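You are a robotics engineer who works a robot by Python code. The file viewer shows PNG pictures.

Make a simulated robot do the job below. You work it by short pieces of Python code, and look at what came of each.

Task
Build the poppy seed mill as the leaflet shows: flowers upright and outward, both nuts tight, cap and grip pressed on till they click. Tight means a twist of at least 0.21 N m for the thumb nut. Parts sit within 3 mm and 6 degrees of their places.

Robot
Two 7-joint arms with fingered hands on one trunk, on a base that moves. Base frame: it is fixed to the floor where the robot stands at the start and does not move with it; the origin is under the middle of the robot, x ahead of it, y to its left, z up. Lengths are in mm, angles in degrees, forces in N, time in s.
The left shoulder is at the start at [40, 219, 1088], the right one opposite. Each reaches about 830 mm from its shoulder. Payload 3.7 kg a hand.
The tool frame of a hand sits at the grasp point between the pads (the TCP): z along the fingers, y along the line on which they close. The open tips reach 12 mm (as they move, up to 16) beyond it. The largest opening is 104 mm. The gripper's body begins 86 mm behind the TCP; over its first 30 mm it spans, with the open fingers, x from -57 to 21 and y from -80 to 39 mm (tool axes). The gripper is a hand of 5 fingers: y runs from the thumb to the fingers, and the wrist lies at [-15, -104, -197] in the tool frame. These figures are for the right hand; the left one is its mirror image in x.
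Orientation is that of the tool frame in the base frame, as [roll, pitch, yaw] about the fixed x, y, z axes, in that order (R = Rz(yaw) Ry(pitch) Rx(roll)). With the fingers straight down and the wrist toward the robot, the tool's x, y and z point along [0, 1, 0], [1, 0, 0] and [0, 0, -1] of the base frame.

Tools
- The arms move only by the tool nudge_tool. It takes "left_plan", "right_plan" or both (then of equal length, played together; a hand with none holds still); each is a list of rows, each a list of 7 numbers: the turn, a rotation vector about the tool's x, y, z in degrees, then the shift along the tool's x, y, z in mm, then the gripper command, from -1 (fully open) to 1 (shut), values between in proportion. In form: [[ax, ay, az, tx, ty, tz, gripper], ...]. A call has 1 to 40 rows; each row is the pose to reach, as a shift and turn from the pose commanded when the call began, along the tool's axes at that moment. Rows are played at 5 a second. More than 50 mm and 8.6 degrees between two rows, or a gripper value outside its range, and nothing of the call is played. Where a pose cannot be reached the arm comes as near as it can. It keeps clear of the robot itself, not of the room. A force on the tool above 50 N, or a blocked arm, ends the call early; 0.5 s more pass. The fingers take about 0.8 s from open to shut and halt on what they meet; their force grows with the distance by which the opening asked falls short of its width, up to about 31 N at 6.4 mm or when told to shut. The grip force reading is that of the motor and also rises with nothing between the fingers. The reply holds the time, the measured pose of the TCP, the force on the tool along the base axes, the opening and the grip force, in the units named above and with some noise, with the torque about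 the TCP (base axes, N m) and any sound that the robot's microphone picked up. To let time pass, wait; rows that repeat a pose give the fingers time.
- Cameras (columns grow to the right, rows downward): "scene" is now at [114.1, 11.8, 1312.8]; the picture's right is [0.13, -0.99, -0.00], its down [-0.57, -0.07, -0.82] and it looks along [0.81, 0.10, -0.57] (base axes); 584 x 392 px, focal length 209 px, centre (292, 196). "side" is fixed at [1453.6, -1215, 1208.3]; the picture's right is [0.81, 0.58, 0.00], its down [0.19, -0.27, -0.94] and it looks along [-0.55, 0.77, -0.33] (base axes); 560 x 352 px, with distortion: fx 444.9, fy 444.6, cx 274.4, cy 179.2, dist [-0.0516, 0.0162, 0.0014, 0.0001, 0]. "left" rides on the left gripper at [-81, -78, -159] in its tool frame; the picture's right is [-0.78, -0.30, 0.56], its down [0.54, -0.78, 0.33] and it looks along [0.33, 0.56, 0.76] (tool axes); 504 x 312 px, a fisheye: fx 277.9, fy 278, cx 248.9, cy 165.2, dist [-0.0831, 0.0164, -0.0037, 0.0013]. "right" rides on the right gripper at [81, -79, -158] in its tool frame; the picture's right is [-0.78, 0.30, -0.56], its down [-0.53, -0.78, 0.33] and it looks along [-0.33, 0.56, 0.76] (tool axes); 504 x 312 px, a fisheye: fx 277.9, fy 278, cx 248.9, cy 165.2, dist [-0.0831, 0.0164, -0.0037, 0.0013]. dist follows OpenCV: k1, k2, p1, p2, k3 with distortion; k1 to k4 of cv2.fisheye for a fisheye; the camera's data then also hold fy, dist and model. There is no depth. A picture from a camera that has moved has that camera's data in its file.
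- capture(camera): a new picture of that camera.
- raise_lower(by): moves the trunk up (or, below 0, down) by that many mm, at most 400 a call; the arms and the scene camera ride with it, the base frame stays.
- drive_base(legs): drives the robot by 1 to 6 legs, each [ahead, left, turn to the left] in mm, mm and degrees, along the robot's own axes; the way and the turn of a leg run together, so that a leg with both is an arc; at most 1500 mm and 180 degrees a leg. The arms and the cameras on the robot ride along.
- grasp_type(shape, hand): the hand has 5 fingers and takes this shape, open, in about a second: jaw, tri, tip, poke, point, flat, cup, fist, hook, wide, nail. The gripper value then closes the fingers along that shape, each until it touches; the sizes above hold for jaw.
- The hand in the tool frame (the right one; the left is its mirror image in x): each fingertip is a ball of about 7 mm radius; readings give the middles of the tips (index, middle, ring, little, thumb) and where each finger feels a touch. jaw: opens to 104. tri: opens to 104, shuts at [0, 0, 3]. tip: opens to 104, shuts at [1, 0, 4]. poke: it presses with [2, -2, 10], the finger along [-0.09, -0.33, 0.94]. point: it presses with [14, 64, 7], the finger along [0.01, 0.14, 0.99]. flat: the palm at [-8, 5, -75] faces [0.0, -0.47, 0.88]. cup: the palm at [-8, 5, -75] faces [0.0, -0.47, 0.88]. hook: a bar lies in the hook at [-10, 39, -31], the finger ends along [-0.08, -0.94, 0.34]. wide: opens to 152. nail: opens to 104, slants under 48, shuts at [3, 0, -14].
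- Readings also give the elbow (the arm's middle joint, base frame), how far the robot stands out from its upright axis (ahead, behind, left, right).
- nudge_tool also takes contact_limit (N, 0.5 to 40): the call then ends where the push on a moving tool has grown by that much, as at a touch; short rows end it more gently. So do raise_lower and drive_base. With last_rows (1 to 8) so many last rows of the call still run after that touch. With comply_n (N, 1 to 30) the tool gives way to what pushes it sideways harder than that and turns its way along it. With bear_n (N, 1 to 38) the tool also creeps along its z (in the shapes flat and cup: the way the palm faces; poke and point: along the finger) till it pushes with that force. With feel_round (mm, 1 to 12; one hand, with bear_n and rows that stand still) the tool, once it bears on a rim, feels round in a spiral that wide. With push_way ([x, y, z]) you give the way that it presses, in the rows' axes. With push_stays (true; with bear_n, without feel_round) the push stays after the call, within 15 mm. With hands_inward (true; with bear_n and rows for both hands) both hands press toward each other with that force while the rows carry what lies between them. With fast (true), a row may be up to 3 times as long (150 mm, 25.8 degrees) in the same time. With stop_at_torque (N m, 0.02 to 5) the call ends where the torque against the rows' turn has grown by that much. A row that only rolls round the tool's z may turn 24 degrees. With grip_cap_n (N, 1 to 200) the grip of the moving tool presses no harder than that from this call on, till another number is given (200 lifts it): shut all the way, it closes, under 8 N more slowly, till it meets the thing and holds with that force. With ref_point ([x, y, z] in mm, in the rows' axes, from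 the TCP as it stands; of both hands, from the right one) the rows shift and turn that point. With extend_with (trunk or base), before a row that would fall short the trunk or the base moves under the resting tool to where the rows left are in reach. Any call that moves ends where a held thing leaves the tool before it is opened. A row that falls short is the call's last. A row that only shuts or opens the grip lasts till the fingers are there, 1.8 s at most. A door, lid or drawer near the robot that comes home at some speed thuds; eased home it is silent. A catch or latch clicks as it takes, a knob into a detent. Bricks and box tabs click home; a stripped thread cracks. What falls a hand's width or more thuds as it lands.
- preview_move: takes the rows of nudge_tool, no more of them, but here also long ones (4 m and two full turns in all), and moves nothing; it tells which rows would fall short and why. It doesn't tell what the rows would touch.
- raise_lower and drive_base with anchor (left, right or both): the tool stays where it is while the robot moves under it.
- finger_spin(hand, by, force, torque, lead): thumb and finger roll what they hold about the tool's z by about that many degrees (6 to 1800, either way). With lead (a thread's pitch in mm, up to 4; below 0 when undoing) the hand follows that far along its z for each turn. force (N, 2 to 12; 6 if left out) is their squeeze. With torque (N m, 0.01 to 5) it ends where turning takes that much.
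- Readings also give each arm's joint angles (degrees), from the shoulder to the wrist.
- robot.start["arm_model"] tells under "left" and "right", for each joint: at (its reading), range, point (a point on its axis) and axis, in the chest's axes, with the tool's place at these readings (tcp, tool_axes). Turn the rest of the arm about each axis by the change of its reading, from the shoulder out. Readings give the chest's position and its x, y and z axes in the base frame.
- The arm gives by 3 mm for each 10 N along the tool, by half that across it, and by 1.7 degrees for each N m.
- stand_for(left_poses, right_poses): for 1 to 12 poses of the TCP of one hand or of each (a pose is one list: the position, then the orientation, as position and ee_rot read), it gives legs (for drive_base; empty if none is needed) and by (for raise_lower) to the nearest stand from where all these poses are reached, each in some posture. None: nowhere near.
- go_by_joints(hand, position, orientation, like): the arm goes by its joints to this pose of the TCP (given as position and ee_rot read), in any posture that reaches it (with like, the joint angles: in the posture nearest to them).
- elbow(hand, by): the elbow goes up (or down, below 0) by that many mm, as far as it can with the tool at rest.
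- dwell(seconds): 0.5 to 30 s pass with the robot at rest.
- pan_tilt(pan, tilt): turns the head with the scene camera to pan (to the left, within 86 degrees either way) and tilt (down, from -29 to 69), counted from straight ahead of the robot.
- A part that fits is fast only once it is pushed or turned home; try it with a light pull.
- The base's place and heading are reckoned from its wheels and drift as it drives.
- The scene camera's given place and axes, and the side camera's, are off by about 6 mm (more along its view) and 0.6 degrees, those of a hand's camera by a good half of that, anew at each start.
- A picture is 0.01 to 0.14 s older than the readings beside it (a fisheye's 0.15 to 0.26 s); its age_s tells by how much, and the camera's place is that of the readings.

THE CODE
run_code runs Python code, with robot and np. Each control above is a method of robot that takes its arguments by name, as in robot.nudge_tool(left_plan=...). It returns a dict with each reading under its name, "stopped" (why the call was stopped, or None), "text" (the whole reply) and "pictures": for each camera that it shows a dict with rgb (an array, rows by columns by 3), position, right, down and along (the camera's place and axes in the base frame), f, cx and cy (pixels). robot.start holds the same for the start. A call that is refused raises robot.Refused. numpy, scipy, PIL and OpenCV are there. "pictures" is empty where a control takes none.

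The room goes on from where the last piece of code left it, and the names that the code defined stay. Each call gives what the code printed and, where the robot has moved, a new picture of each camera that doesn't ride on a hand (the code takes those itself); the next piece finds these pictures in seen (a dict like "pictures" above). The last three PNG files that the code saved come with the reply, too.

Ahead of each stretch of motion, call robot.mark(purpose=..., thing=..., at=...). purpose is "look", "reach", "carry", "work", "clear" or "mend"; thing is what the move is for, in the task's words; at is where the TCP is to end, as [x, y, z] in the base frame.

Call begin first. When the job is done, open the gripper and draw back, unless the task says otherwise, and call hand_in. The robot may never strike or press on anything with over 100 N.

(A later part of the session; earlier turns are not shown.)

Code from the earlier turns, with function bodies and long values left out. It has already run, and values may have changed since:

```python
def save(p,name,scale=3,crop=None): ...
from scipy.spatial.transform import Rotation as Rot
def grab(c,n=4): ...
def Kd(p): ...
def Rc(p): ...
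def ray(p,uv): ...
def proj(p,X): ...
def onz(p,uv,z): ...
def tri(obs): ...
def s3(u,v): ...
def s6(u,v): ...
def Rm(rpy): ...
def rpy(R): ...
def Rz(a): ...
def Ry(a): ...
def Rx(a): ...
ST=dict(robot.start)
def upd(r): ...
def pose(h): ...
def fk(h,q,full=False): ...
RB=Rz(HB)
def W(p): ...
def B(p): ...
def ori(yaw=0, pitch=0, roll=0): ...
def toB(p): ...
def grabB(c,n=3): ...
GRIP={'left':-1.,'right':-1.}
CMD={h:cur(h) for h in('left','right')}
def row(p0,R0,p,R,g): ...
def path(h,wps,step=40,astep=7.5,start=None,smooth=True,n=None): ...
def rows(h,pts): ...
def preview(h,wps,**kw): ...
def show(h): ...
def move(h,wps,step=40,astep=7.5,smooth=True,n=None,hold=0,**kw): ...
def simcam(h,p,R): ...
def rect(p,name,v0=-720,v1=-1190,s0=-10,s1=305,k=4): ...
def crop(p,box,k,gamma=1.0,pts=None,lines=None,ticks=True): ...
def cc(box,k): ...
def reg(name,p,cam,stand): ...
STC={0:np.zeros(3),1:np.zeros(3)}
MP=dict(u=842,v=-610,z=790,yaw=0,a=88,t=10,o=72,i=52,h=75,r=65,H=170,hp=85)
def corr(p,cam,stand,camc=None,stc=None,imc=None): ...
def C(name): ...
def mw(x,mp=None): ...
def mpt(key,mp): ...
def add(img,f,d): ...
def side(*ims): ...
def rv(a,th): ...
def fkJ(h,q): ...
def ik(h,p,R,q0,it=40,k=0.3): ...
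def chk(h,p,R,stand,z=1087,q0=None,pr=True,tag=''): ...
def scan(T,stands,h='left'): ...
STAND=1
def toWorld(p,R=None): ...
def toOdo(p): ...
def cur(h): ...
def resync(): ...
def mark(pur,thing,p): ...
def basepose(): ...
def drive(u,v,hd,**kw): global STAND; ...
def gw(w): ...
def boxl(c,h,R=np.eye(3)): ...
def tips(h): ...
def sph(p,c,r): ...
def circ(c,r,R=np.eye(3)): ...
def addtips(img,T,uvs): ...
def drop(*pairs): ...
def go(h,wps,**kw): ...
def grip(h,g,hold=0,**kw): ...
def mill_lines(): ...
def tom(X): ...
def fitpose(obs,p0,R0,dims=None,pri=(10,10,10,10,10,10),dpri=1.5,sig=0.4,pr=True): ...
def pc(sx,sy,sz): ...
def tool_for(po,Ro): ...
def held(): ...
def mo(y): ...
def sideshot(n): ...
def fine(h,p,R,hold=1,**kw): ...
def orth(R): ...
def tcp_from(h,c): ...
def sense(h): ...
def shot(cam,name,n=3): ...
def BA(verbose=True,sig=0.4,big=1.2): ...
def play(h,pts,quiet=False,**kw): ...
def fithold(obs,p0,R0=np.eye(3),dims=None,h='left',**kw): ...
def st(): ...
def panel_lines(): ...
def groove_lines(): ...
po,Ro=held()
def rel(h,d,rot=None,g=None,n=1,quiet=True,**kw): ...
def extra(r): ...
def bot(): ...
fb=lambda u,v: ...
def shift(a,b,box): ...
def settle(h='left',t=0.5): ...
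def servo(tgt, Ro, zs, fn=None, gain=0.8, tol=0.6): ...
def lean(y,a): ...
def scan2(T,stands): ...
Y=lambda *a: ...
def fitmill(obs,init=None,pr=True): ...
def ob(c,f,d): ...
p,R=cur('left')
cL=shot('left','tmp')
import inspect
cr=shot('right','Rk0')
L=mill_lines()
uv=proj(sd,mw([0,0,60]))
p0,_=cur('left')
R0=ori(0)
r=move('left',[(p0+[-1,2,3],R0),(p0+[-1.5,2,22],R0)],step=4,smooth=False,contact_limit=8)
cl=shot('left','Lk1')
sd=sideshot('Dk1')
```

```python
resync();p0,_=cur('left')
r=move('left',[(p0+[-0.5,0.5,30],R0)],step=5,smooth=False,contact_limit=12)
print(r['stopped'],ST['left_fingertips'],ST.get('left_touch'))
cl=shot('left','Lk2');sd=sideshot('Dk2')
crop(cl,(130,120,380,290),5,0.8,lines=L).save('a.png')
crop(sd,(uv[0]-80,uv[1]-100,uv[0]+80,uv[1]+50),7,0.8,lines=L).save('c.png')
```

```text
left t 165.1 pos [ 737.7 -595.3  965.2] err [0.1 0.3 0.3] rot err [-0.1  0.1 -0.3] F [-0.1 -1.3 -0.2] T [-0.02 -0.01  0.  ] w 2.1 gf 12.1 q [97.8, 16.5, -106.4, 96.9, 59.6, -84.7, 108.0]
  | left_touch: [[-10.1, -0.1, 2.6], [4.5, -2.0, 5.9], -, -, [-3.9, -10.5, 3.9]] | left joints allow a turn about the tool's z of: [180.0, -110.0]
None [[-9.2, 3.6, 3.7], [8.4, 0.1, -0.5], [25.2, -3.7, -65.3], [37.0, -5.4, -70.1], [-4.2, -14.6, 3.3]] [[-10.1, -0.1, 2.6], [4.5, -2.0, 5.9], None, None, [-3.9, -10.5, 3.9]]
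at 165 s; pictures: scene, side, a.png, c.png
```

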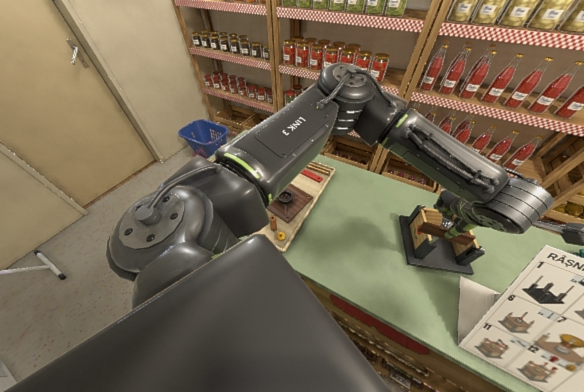

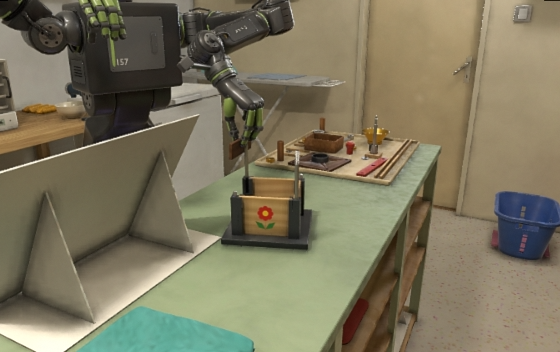

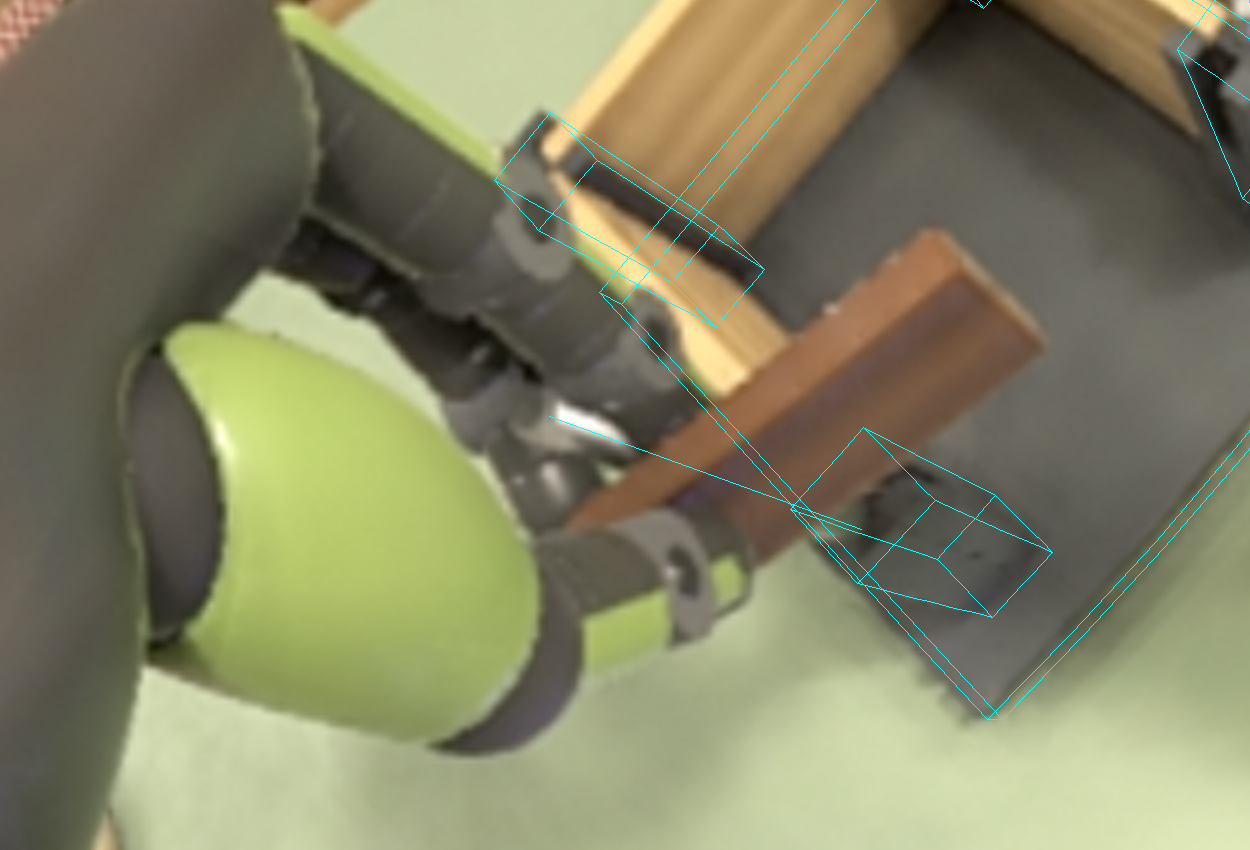

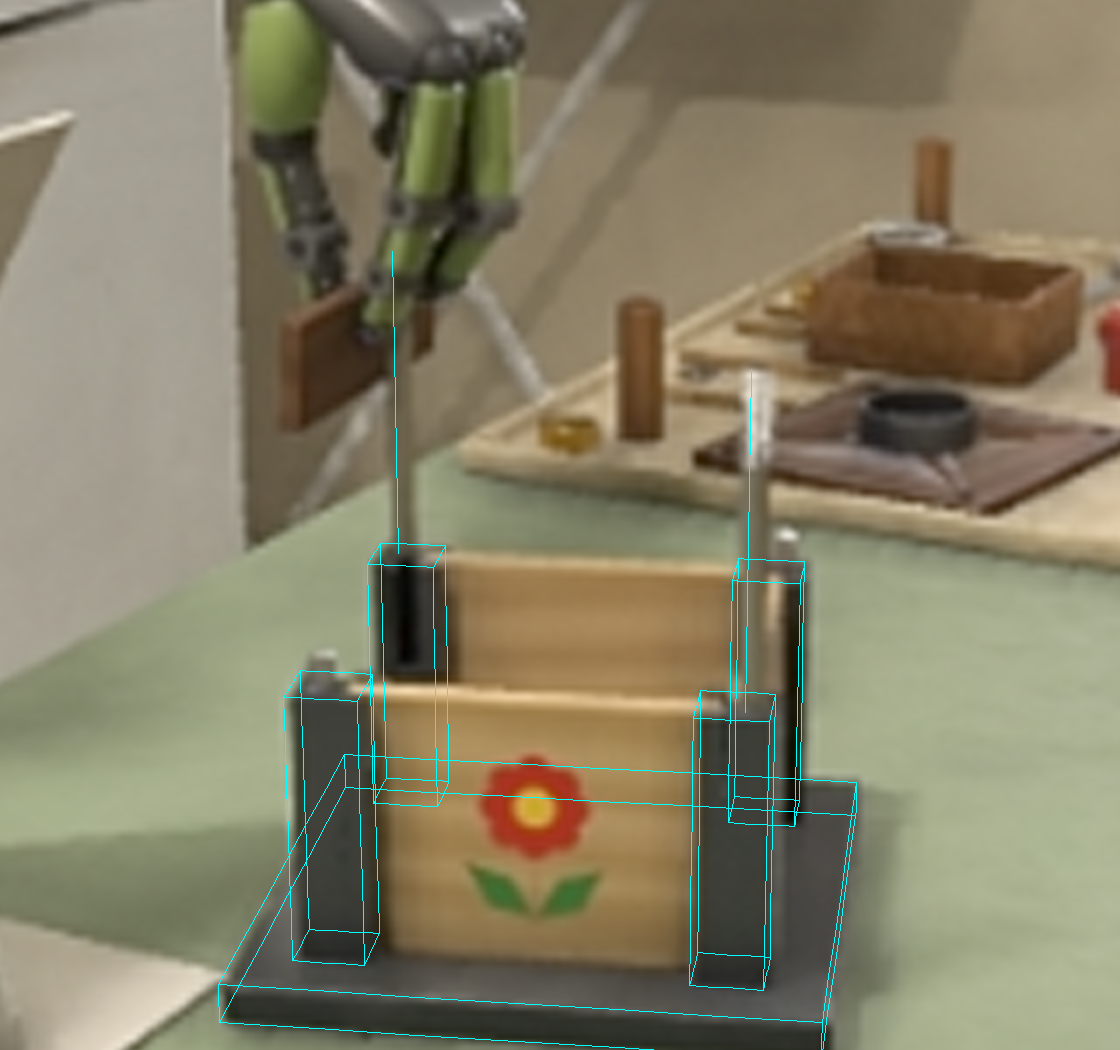

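```python
resync();p0,_=cur('left')
r=move('left',[(p0+[-0.5,0,25],R0),(p0+[-3,0,65],R0)],step=6,smooth=False,contact_limit=12)
print(r['stopped'],ST['left_fingertips'],ST.get('left_touch'))
settle()
cl=shot('left','Lk3');sd=sideshot('Dk3');cr=shot('right','Rk3');cs=shot('scene','Sk3')
crop(cl,(130,120,380,290),5,0.8,lines=L).save('a.png')
crop(sd,(uv[0]-60,uv[1]-115,uv[0]+20,uv[1]-45),12,0.8,lines=L).save('c.png');print(uv)
print(proj(cr,cur('left')[0]),proj(cs,cur('left')[0]))
crop(cr,(20,30,160,180),7,0.8,lines=L).save('b.png')
```

```text
left t 168.2 pos [ 736.2 -597.4 1030.1] err [ 1.5 -2.1 -0.1] rot err [-0.   0.1  0. ] F [ 0.2 -0.5 -0.8] T [ 0.01  0.01 -0.04] w 2.1 gf 11.7 q [104.0, 16.7, -101.9, 96.8, 66.5, -89.2, 104.2]
  | left_touch: [[-10.1, -0.7, 3.4], [4.8, -3.0, 6.7], -, -, [-4.3, -10.1, 4.0]] | left joints allow a turn about the tool's z of: [180.0, -100.0]
None [[-9.2, 3.6, 3.7], [8.4, 0.1, -0.5], [25.2, -3.7, -65.3], [37.0, -5.4, -70.1], [-4.8, -15.4, 4.4]] [[-10.1, -0.7, 3.4], [4.8, -3.0, 6.7], None, None, [-4.3, -10.1, 4.0]]
[268.61455471 197.58963349]
[78.33052047 78.75644422] [464.4704181  212.78631408]
at 169 s; pictures: scene, side, a.png, c.png, b.png
```

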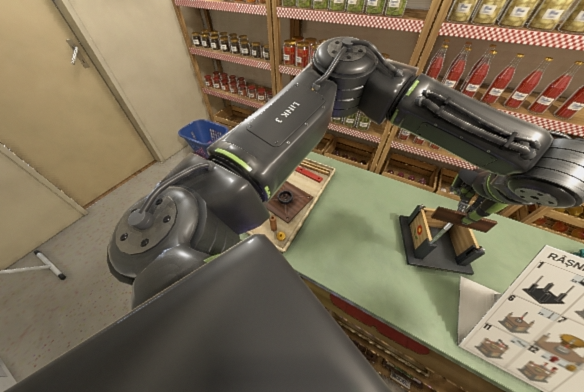

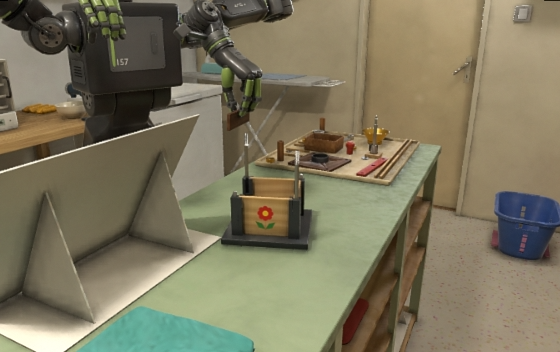

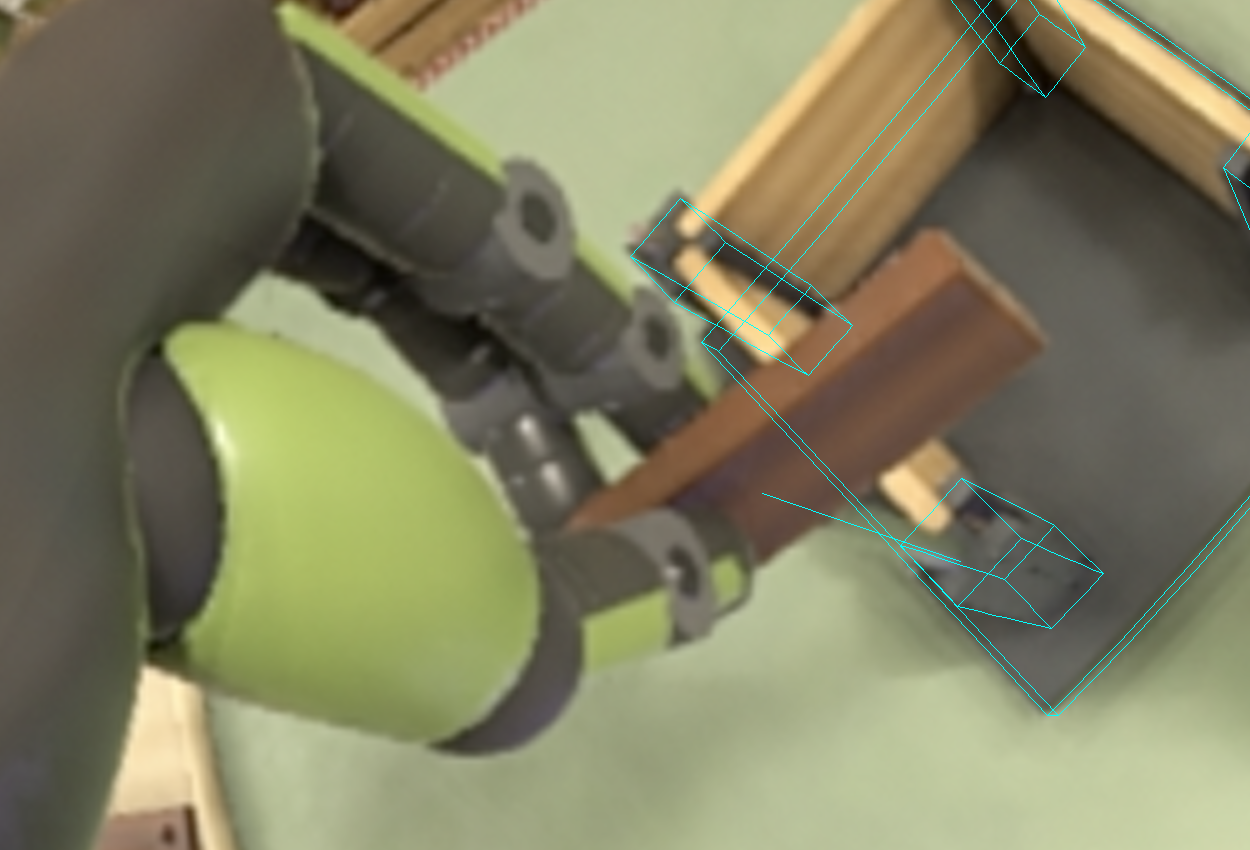

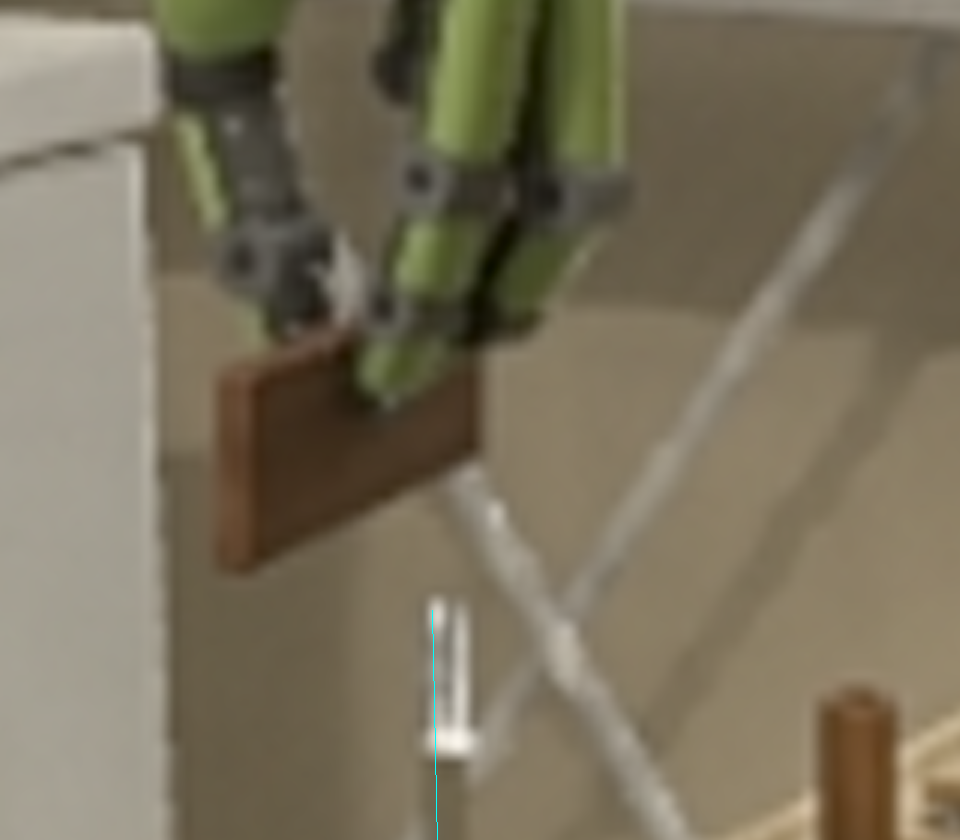

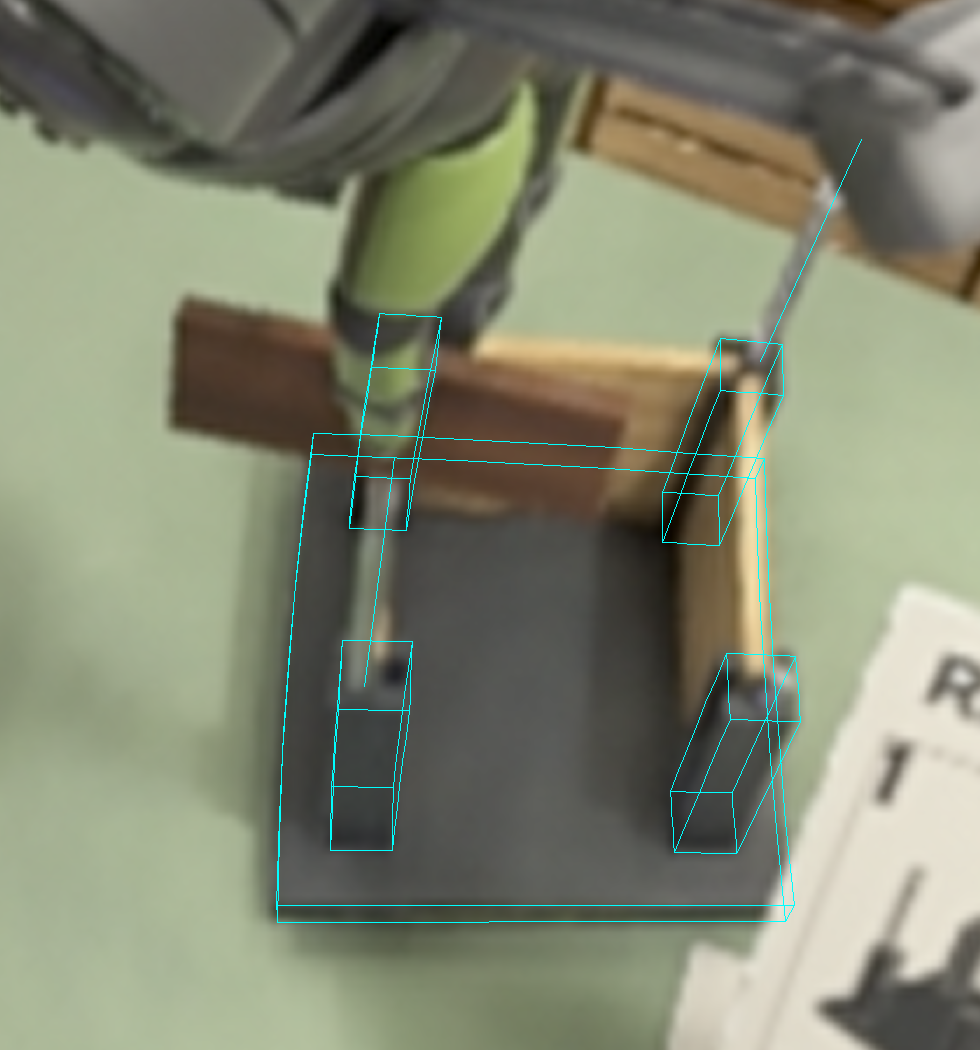

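```python
VERB=False
f=cc((130,120),5);g=cc((20,30),7);hh=cc((uv[0]-60,uv[1]-115),12)
obs=[(cl,pc(-1,1,0),f(933,229)),(cl,pc(-1,-1,0),f(964,277)),(cl,pc(-1,-1,1),f(1047,345)),
(cr,pc(1,1,0),g(185,297)),(cr,pc(1,-1,0),g(176,317)),(cr,pc(1,-1,1),g(169,426)),(cr,pc(-1,-1,0),g(626,422)),(cr,pc(-1,-1,1),g(603,520)),
(sd,pc(-1,-1,0),hh(217,378)),(sd,pc(-1,-1,1),hh(216,568)),(sd,pc(-1,1,1),hh(250,575)),(sd,pc(1,1,1),hh(483,455))]
d=fithold(obs,[0,-5,-6],dims=[110.5,7.1,34],dpri=1.0,pri=(15,15,15,15,15,15))
PD=d.copy()
crop(cl,(130,120,380,290),5,0.8,lines=panel_lines()).save('a.png')
side(crop(cr,(20,30,160,180),6,0.8,lines=panel_lines()),crop(sd,(uv[0]-60,uv[1]-115,uv[0]+20,uv[1]-45),12,0.8,lines=panel_lines())).save('b.png')
print(basepose(),ST['chest'] if 'chest' in ST else [k for k in ST])
FL=mw([-MP['r'],MP['r'],0]);print(FL)
for y in(-60,-30,0,30,60,90,120):
    for p in([742,-597,930],[789,-506,930]):
        chk('right',p,ori(y),basepose(),z=1196,tag=str(y))
```

```text
fit [ 1.6 -0.7 -7.3 -0.8 -1.7  2.4] dims [110.7   7.6  33.9] sd [0.8 0.4 0.3 0.3 0.5 0.6 0.4 0.3 0.6] res [ 0.1  0.5  0.  -0.6 -0.2  0.5  0.2 -0.3 -0.2  0.6  0.2  0.1  0.9 -0.2
 -0.1  0.  -0.1 -0.1 -0.  -0.1  0.4 -0.3  0.6  0.1]
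held [-0.8 -6.7 -3.6] [ 1.6 -0.7 -7.3]
(np.float64(238.67252275403925), np.float64(-427.36548116177784), np.float64(-23.11243258042801)) ['stopped', 'text', 't', 'left_position', 'left_ee_rot', 'left_wrist_force', 'left_wrist_torque', 'left_grip_width', 'left_gripper_force', 'left_shape', 'left_fingertips', 'left_joint angles', 'left_elbow', 'right_position', 'right_ee_rot', 'right_wrist_force', 'right_wrist_torque', 'right_grip_width', 'right_gripper_force', 'right_shape', 'right_fingertips', 'right_joint angles', 'right_elbow', 'trunk travel left (down, up)', 'robot x, y, heading', 'stands out', 'chest position', 'chest axes', 'head pan, tilt', 'pictures', 'arm_model', "right joints allow a turn about the tool's z of", "left joints allow a turn about the tool's z of", 'left_mean force', 'left_touch', 'right_mean force', 'stopped in row 15 (left hand)', 'stopped in row 4 (left hand)', 'stopped in row 2 (left hand)', 'stopped in row 3 (left hand)', 'stopped in row 5 (left hand)', 'stopped in row 8 (left hand)', 'stopped in row 6 (left hand)']
[ 742.40613929 -597.00823332  795.77456509]
-60        right err 0 margin 18 [  95   -5 -110   74 -113   89  -61] elbow [ 494. -726. 1216.]
-60        right err 21 margin 0 [  81  -23  -93   42 -132   95  -75] elbow [ 502. -623. 1154.]
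-30        right err 0 margin 29 [  94    6 -109   87 -123   74  -82] elbow [ 474. -781. 1215.]
-30        right err 0 margin 11 [  87  -12 -101   64 -126   78  -89] elbow [ 503. -686. 1178.]
0          right err 0 margin 38 [  92   15 -105   91 -123   56 -112] elbow [ 450. -825. 1202.]
0          right err 0 margin 20 [  90   -3 -104   72 -120   57 -114] elbow [ 493. -734. 1191.]
30         right err 0 margin 13 [  99   16 -116   85  -92   32 -159] elbow [ 443. -829. 1235.]
30         right err 0 margin 13 [  94    0 -110   68  -92   37 -159] elbow [ 488. -749. 1211.]
60         right err 153 margin 0 [  72   15  -72   70  -92   63 -172] elbow [ 437. -819. 1107.]
60         right err 154 margin 0 [  75   -3  -75   51  -92   60 -172] elbow [ 484. -733. 1121.]
90         right err 319 margin 0 [  75   -5  -57   32  -90   86 -172] elbow [ 487. -724. 1124.]
90         right err 331 margin 0 [  78  -18  -54   16  -90   77 -172] elbow [ 502. -652. 1147.]
120        right err 440 margin 0 [  79  -13  -50   11  -90   97 -172] elbow [ 500. -682. 1149.]
120        right err 435 margin 0 [  79  -19  -46    9  -88   89 -172] elbow [ 503. -649. 1153.]
at 169 s; pictures: a.png, b.png
```

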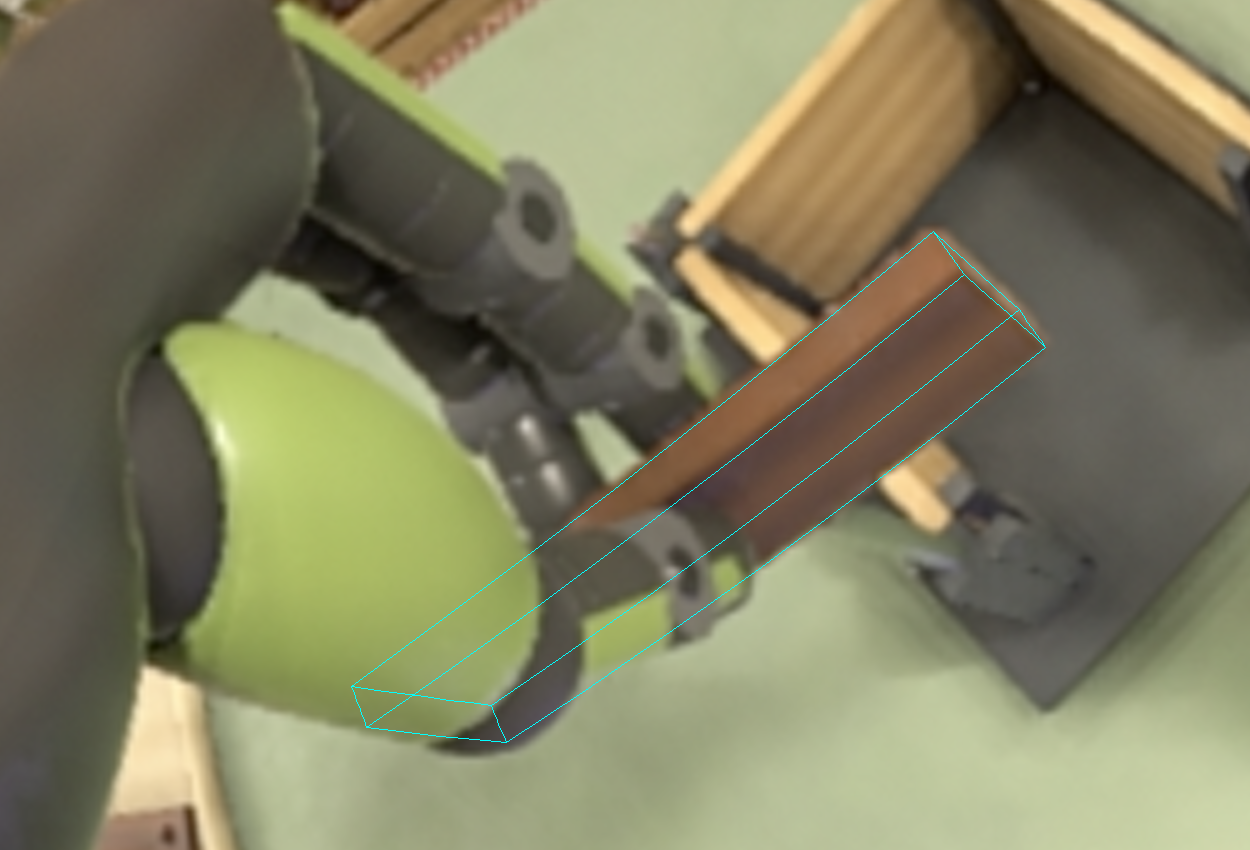

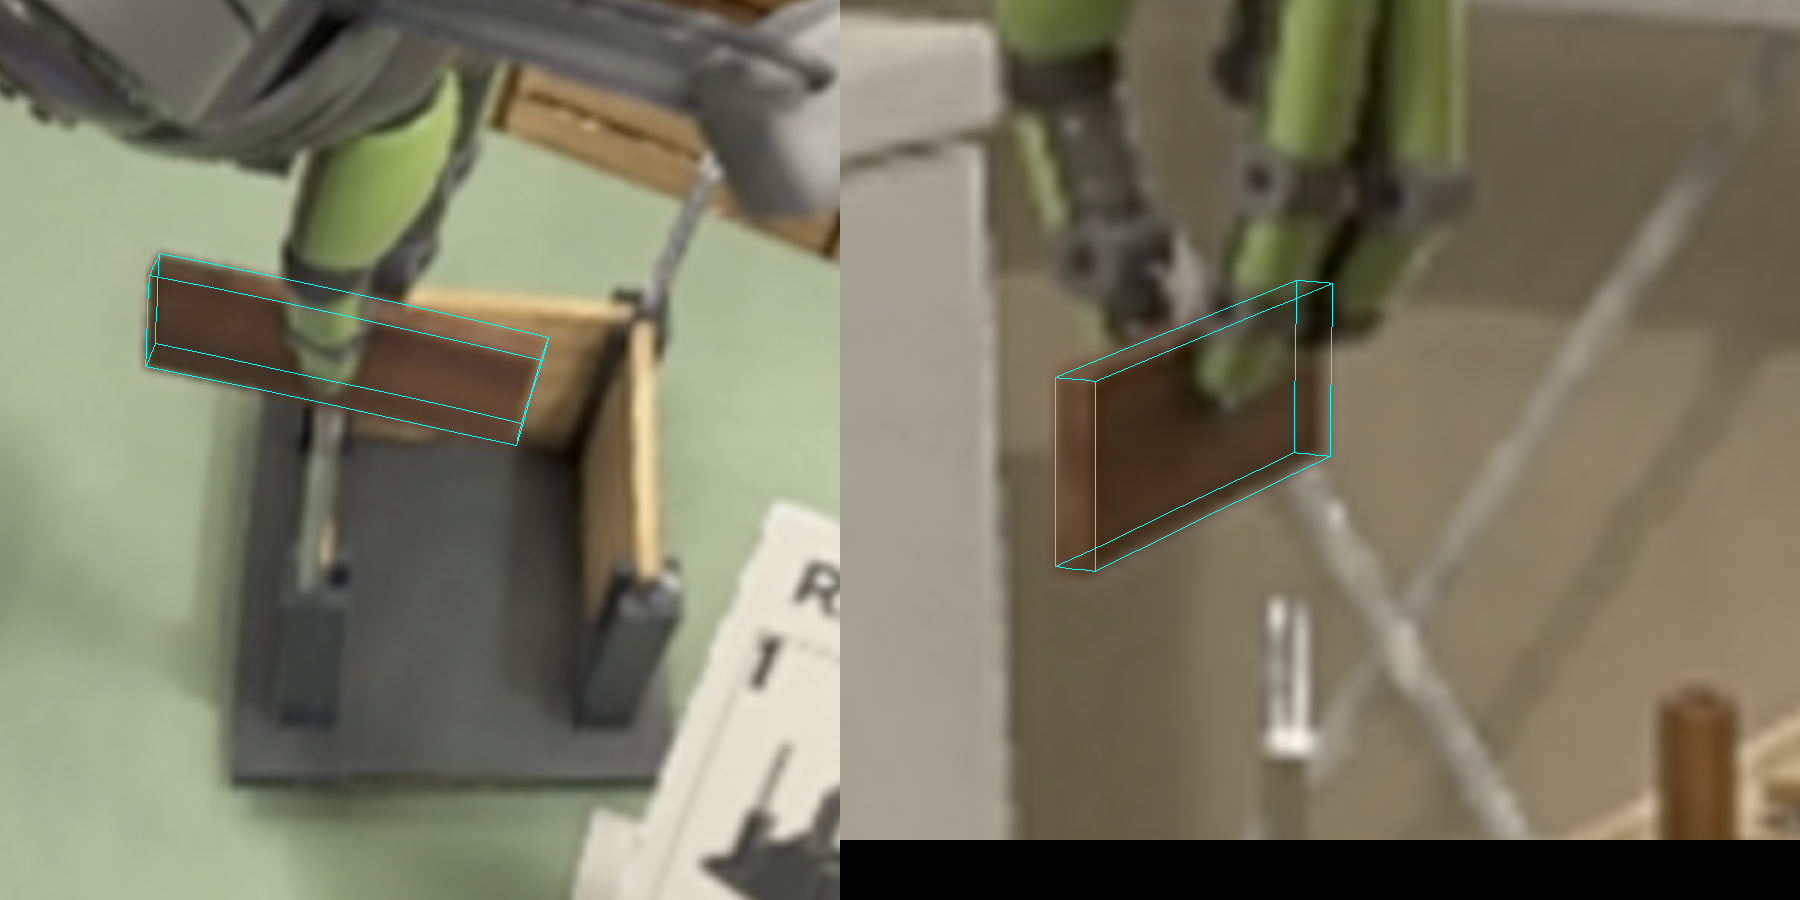

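```python
def dragsim(c0,yaw0,pathpts,c,rl=np.array([-62.9,62.9])):
    x=np.array(c0,float);th=np.radians(yaw0)
    for tgt in pathpts:
        R2=lambda t:np.array([[np.cos(t),-np.sin(t)],[np.sin(t),np.cos(t)]])
        p=x+R2(th)@rl;d=(np.array(tgt)-p)/200
        for i in range(200):
            r=R2(th)@rl;rp=np.array([-r[1],r[0]])
            F=np.linalg.solve(np.eye(2)+np.outer(rp,rp)/c**2,d);x=x+F;th+=rp@F/c**2
    return x.round(1),round(np.degrees(th),1)
for c in(68,90,100,110,125): print(c,dragsim([836,-600.1],-0.26,[FL[:2]],c),dragsim([822.1,-636.6],18.6,[(773,-537)],c),dragsim([822.1,-636.6],18.6,[(783,-518)],c))
bp=basepose()
for p in([780,-270,1060],[820,-260,1040],[760,-300,1060]): chk('left',p,ori(0),bp,z=1196)
for y in(10,20):
    for p in([742,-597,1020],[742,-597,920],[783,-518,920],[783,-518,1020]): chk('right',p,ori(y),bp,z=1196,tag=str(y))
print(ST['chest position'],ST['right_joint angles'])
```

```text
68 (array([ 827. , -624.7]), np.float64(26.9)) (array([ 826.7, -608. ]), np.float64(-7.9)) (array([ 826.9, -595.5]), np.float64(-15.5))
90 (array([ 823.7, -633.3]), np.float64(21.0)) (array([ 833.2, -602.5]), np.float64(-2.4)) (array([ 835.7, -589.7]), np.float64(-8.7))
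100 (array([ 822.2, -636.5]), np.float64(18.7)) (array([ 835.6, -600.2]), np.float64(-0.3)) (array([ 839. , -587.1]), np.float64(-6.0))
110 (array([ 820.7, -639.3]), np.float64(16.7)) (array([ 837.7, -598.1]), np.float64(1.7)) (array([ 841.9, -584.7]), np.float64(-3.5))
125 (array([ 818.7, -642.7]), np.float64(14.1)) (array([ 840.3, -595.2]), np.float64(4.1)) (array([ 845.6, -581.3]), np.float64(-0.3))
           left err 0 margin 20 [ 95  78 -83 124  63 -86  68] elbow [ 557.    9. 1207.]
           left err 0 margin 28 [ 82  76 -73 116  60 -82  62] elbow [ 565.    2. 1190.]
           left err 0 margin 16 [106  74 -95 128  64 -87  76] elbow [ 572.   -6. 1224.]
10         right err 0 margin 41 [ 102   18 -102   92 -106   54 -131] elbow [ 435. -834. 1257.]
10         right err 0 margin 40 [  91   17 -106   90 -120   49 -125] elbow [ 444. -832. 1196.]
10         right err 0 margin 24 [  90    1 -105   75 -117   50 -125] elbow [ 485. -756. 1190.]
10         right err 0 margin 25 [ 100    2 -101   77 -105   56 -130] elbow [ 479. -760. 1251.]
20         right err 0 margin 27 [ 105   18 -107   90  -96   46 -145] elbow [ 431. -835. 1271.]
20         right err 0 margin 34 [  95   17 -112   88 -109   39 -138] elbow [ 444. -832. 1216.]
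20         right err 0 margin 24 [  92    1 -110   73 -106   41 -139] elbow [ 484. -758. 1204.]
20         right err 0 margin 26 [ 102    3 -104   75  -95   49 -144] elbow [ 476. -764. 1260.]
[306.9, -384.4, 1200.9] [-7.0, 134.8, 32.1, 127.0, -78.2, 50.3, -121.2]
at 169 s; pictures: none, as the robot has not moved
```

```python
resync()
def both(lw,rw,n,pv=False,**kw):
    pl=path('left',lw,n=n);pr_=path('right',rw,n=n)
    if pv:
        r=robot.preview_move(left_plan=rows('left',pl),right_plan=rows('right',pr_));print(r['text']);return r
    r=upd(robot.nudge_tool(left_plan=rows('left',pl),right_plan=rows('right',pr_),**kw))
    for h,pts in(('left',pl),('right',pr_)):
        sense(h);GRIP[h]=pts[-1][2]
        CMD[h]=cur(h) if (r['stopped'] or np.linalg.norm(cur(h)[0]-pts[-1][0])>10) else (pts[-1][0],pts[-1][1]);show(h)
    extra(r);return r
Rr=ori(18);pg=np.array([FL[0],FL[1],920])-Rr@np.array([-2.5,0,0])
lw=[([760,-480,1050],ori(0)),([800,-275,1050],ori(0))]
rw=[([640,-690,1150],ori(0),-0.4),(pg+[0,0,100],Rr,gw(44))]
print(toWorld(B(ST['right_elbow'])))
both(lw,rw,11,pv=True)
preview('right',rw+[(pg,Rr),(pg+[38,73,0],Rr)]);
```

```text
[ 142.8018613  -862.82932153 1428.3       ]
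right hand would fall short: row 7, 8, 9, 10, 11 (row 7: joint 1, 2 at its end (1 is at the shoulder); short by 11.0 mm and 1.0 degrees; the last pose is in reach with the trunk moved by -100.0 mm; with extend_with the robot looks for a place from which the rows are in reach)
left fingertips at the last pose, as now bent (base frame): [[839.0, -144.0, 1048.0], [833.0, -126.0, 1052.0], [825.0, -111.0, 1117.0], [822.0, -100.0, 1123.0], [819.0, -142.0, 1048.0]]
right fingertips at the last pose, as now bent (base frame): [[880.0, -428.0, 1016.0], [889.0, -442.0, 1016.0], [897.0, -457.0, 1020.0], [902.0, -472.0, 1039.0], [779.0, -488.0, 1017.0]]
15 rows: right hand would fall short: row 6, 7, 8, 9, 10, 11, 12, 13, 14, 15 (row 6: joint 1, 2 at its end (1 is at the shoulder); short by 18.0 mm and 1.0 degrees; the last pose is in reach with the trunk moved by -200.0 mm; with extend_with the robot looks for a place from which the rows are in reach)
right fingertips at the last pose, as now bent (base frame): [[905.0, -350.0, 916.0], [914.0, -364.0, 915.0], [922.0, -379.0, 920.0], [927.0, -393.0, 939.0], [804.0, -410.0, 917.0]]
at 169 s; pictures: scene, side
```

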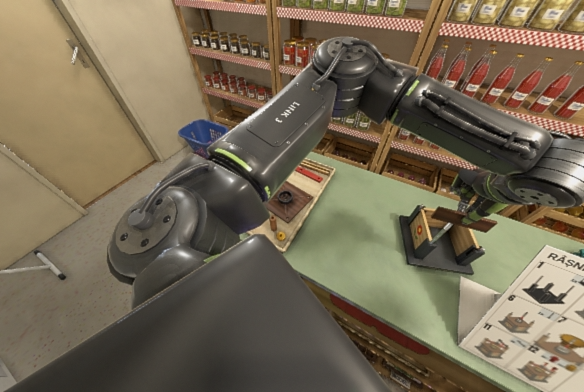

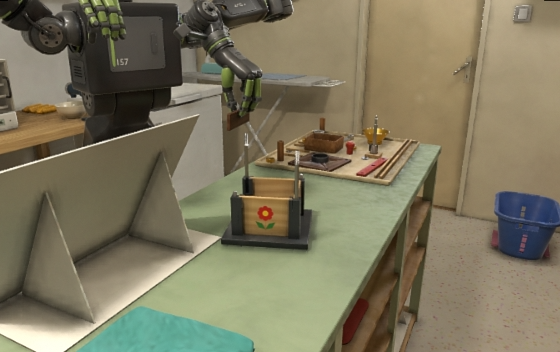

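```python
bp=basepose();CZ=ST['chest position'][2]
def wfk(h,q):
    P,T,pts=fk(h,q,True);Q=Rz(bp[2]);o=np.array([bp[0],bp[1],CZ])
    return Q@P+o,Q@T,[Q@x+o for x in pts]
q0=np.array(ST['right_joint angles']);print(wfk('right',q0)[0].round(),cur('right')[0].round())
q1,_,_=chk('right',pg+[0,0,100],Rr,bp,z=CZ)
for t in np.linspace(0,1,11):
    P,T,pts=wfk('right',q0+(q1-q0)*t);print(round(t,1),'tcp',P.round(),'z',T[:,2].round(2),'elbow',pts[3].round(),'wrist',pts[5].round(),'cam',(P+T@[81,-79,-158]).round())
# swivel family at the present pose
Q=Rz(bp[2]);pl=Q.T@(wfk('right',q0)[0]-[bp[0],bp[1],CZ]);Rl=Q.T@wfk('right',q0)[1];q=q0.copy()
for i in range(60):
    P,T,J,pts=fkJ('right',q);nv=np.linalg.svd(J)[2][-1]
    if i==0: nv=nv*(1 if fkJ('right',q+nv)[3][3][2]<pts[3][2] else -1)
    elif nv@nv0<0: nv=-nv
    nv0=nv;q=q+nv*4
    P,T,J,pts=fkJ('right',q);q=q+np.degrees(np.linalg.pinv(J)@np.r_[pl-P,Rot.from_matrix(Rl@T.T).as_rotvec()*200])
    if i%5==4: print(q.round(),wfk('right',q)[2][3].round())
```

```text
[ 533. -774. 1197.] [ 535. -776. 1195.]
           right err 0 margin 31 [ 104   18 -107   90  -99   47 -141] elbow [ 433. -834. 1272.]
0.0 tcp [ 533. -774. 1197.] z [ 0.09 -0.02 -1.  ] elbow [ 144. -862. 1429.] wrist [ 412. -753. 1384.] cam [ 469. -670. 1347.]
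0.1 tcp [ 520. -851. 1215.] z [ 0.23  0.08 -0.97] elbow [  91. -888. 1381.] wrist [ 379. -832. 1387.] cam [ 452. -756. 1370.]
0.2 tcp [ 509. -906. 1204.] z [ 0.34  0.21 -0.92] elbow [  62. -911. 1320.] wrist [ 352. -897. 1363.] cam [ 434. -829. 1366.]
0.3 tcp [ 516. -932. 1172.] z [ 0.41  0.34 -0.85] elbow [  61. -930. 1255.] wrist [ 347. -943. 1319.] cam [ 430. -879. 1338.]
0.4 tcp [ 546. -925. 1133.] z [ 0.43  0.47 -0.77] elbow [  88. -946. 1198.] wrist [ 372. -962. 1269.] cam [ 451. -898. 1301.]
0.5 tcp [ 592. -885. 1099.] z [ 0.38  0.58 -0.72] elbow [ 138. -955. 1156.] wrist [ 423. -953. 1228.] cam [ 494. -884. 1266.]
0.6 tcp [ 643. -820. 1076.] z [ 0.28  0.64 -0.71] elbow [ 203. -955. 1137.] wrist [ 486. -916. 1204.] cam [ 546. -837. 1243.]
0.7 tcp [ 684. -742. 1061.] z [ 0.16  0.63 -0.76] elbow [ 274. -944. 1142.] wrist [ 549. -856. 1198.] cam [ 593. -764. 1231.]
0.8 tcp [ 710. -667. 1047.] z [ 0.04  0.52 -0.85] elbow [ 341. -921. 1171.] wrist [ 598. -782. 1203.] cam [ 624. -680. 1221.]
0.9 tcp [ 726. -614. 1032.] z [-0.02  0.3  -0.95] elbow [ 396. -884. 1217.] wrist [ 630. -706. 1211.] cam [ 637. -600. 1204.]
1.0 tcp [ 742. -595. 1020.] z [ 0. -0. -1.] elbow [ 433. -834. 1272.] wrist [ 647. -641. 1217.] cam [ 641. -542. 1178.]
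[ -16.  128.   44.  127.  -83.   60. -119.] [ 156. -895. 1394.]
[ -26.  123.   57.  127.  -87.   68. -119.] [ 171. -917. 1363.]
[ -38.  120.   71.  127.  -90.   76. -118.] [ 186. -933. 1335.]
[ -50.  118.   86.  127.  -93.   82. -119.] [ 202. -943. 1309.]
[ -62.  119.  100.  127.  -95.   88. -119.] [ 219. -950. 1284.]
[ -74.  121.  114.  127.  -98.   95. -120.] [ 239. -953. 1257.]
[ -86.  124.  128.  127. -102.  102. -121.] [ 263. -952. 1228.]
[ -96.  130.  141.  127. -106.  111. -123.] [ 293. -944. 1196.]
[-103.  138.  152.  127. -112.  121. -127.] [ 328. -927. 1163.]
[-108.  147.  161.  127. -120.  131. -133.] [ 365. -899. 1134.]
[-111.  157.  168.  127. -130.  139. -141.] [ 398. -866. 1113.]
[-113.  165.  174.  127. -142.  146. -152.] [ 424. -832. 1101.]
at 169 s; pictures: none, as the robot has not moved
```

```python
pe=np.array([725,-600,1130.])
q1,_,_=chk('right',pe,Rr,bp,z=CZ)
for t in np.linspace(0,1,11):
    P,T,pts=wfk('right',q0+(q1-q0)*t)
    cor=np.array([P+T@[x,y,z] for x in(-58,24) for y in(-68,74) for z in(-129,11)])
    print(round(t,1),'tcp',P.round(),'lowest',cor[:,2].min().round(),'elbow',pts[3].round(),'wrist',pts[5].round())
resync()
mark('mend','front rail',np.array([800,-275,1050.]))
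r=move('left',lw)
print(r['stopped'],ST['left_fingertips'])
```

```text
right err 0 margin 24 [ 109   21  -93   90  -91   62 -148] elbow [ 415. -844. 1300.]
0.0 tcp [ 533. -774. 1197.] lowest 1179.0 elbow [ 144. -862. 1429.] wrist [ 412. -753. 1384.]
0.1 tcp [ 518. -848. 1223.] lowest 1191.0 elbow [  89. -886. 1383.] wrist [ 376. -826. 1395.]
0.2 tcp [ 503. -901. 1222.] lowest 1180.0 elbow [  59. -908. 1324.] wrist [ 347. -889. 1381.]
0.3 tcp [ 506. -927. 1201.] lowest 1153.0 elbow [  57. -928. 1261.] wrist [ 338. -935. 1348.]
0.4 tcp [ 531. -925. 1173.] lowest 1122.0 elbow [  83. -944. 1206.] wrist [ 357. -960. 1310.]
0.5 tcp [ 574. -894. 1151.] lowest 1099.0 elbow [ 132. -955. 1167.] wrist [ 403. -959. 1280.]
0.6 tcp [ 622. -838. 1139.] lowest 1087.0 elbow [ 196. -958. 1151.] wrist [ 464. -932. 1267.]
0.7 tcp [ 665. -767. 1136.] lowest 1086.0 elbow [ 265. -950. 1160.] wrist [ 527. -880. 1272.]
0.8 tcp [ 694. -695. 1135.] lowest 1092.0 elbow [ 330. -928. 1192.] wrist [ 579. -808. 1290.]
0.9 tcp [ 712. -635. 1133.] lowest 1102.0 elbow [ 382. -893. 1241.] wrist [ 613. -727. 1311.]
1.0 tcp [ 725. -600. 1130.] lowest 1119.0 elbow [ 415. -844. 1300.] wrist [ 630. -647. 1327.]
left t 171.6 pos [ 796.6 -272.4 1053.8] err [-3.4  2.6  3.8] rot err [0.3 0.  0.1] F [ 0.7 -0.1 -1. ] T [-0.02  0.04  0.02] w 2.1 gf 12.0 q [111.5, 76.1, -104.0, 120.9, 63.3, -79.8, 69.7]
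None [[-9.2, 3.6, 3.7], [8.8, 1.1, -1.4], [25.2, -3.7, -65.3], [37.0, -5.4, -70.1], [-4.8, -15.4, 4.4]]
at 172 s; pictures: scene, side
```

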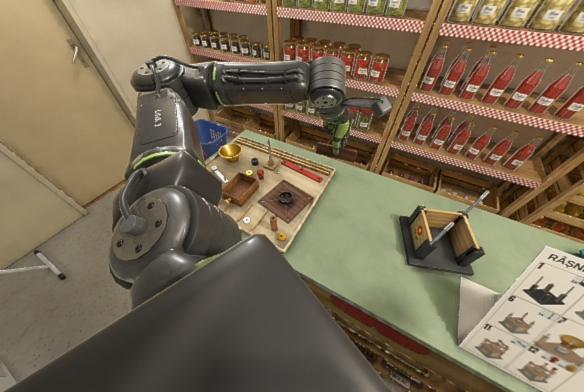

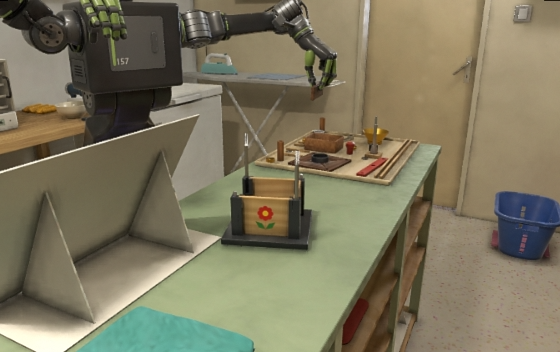

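```python
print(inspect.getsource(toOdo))
def gbj(h,p,R,like=None):
    po,Ro=toOdo(np.array(p,float),R)
    kw={} if like is None else dict(like=[float(x) for x in like])
    r=upd(robot.go_by_joints(hand=h,position=[float(x) for x in W(po)],orientation=[float(x) for x in rpy(RB@Ro)],**kw))
    sense('left');sense('right');resync();show(h);extra(r);return r
po,Ro=toOdo(*cur('right'));print(W(po).round(1),rpy(RB@Ro).round(1),ST['right_position'],ST['right_ee_rot'])
mark('mend','mill base',pe)
r=gbj('right',pe,Rr,q1);print(r['stopped'],ST['chest position']);show('left')
cr=shot('right','Rk4')
crop(cr,(0,0,504,312),3,0.8,lines=L).save('b.png')
```

```text
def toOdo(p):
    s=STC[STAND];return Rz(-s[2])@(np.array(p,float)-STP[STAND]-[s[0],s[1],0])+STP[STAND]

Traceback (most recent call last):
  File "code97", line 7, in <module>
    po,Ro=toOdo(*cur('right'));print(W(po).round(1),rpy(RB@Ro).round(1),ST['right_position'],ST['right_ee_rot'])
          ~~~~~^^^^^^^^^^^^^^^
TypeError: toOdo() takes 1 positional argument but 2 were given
at 172 s; pictures: none, as the robot has not moved
```

```python
def toBase(p,R): return W(toOdo(np.array(p,float))),rpy(RB@Rz(-STC[STAND][2])@R)
def gbj(h,p,R,like=None):
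    pb,ob_=toBase(p,R)
    kw={} if like is None else dict(like=[float(x) for x in like])
    r=upd(robot.go_by_joints(hand=h,position=[float(x) for x in pb],orientation=[float(x) for x in ob_],**kw))
    sense('left');sense('right');resync();show(h);extra(r);return r
pb,ob_=toBase(*cur('right'));print(pb.round(1),ob_.round(1),ST['right_position'],ST['right_ee_rot'])
assert np.allclose(pb,ST['right_position'],atol=1) and np.allclose(ob_,ST['right_ee_rot'],atol=0.3)
mark('mend','mill base',pe)
r=gbj('right',pe,Rr,q1);print(r['stopped'],ST['chest position']);show('left')
cr=shot('right','Rk4')
crop(cr,(0,0,504,312),3,0.8,lines=L).save('b.png')
```

```text
[ 661.5 -673.9 1194.7] [ 1.751e+02 -1.000e-01  8.260e+01] [661.5, -673.9, 1194.7] [175.1, -0.1, 82.6]
right t 176.6 pos [ 727.8 -598.5 1130. ] err [0. 0. 0.] rot err [0. 0. 0.] F [ 0.7  0.1 -1.1] T [-0.02 -0.01  0.02] w 103.6 gf 0.0 q [107.8, 21.4, -90.5, 90.5, -92.3, 63.6, -147.5]
None [309.0, -382.5, 1199.4]
left t 176.6 pos [ 797.9 -272.2 1051.6] err [0. 0. 0.] rot err [0. 0. 0.] F [ 0.  -1.1  0.2] T [ 0.01 -0.   -0.02] w 2.1 gf 12.3 q [114.6, 76.2, -107.0, 121.3, 63.7, -79.2, 70.1]
at 177 s; pictures: scene, side, b.png
```

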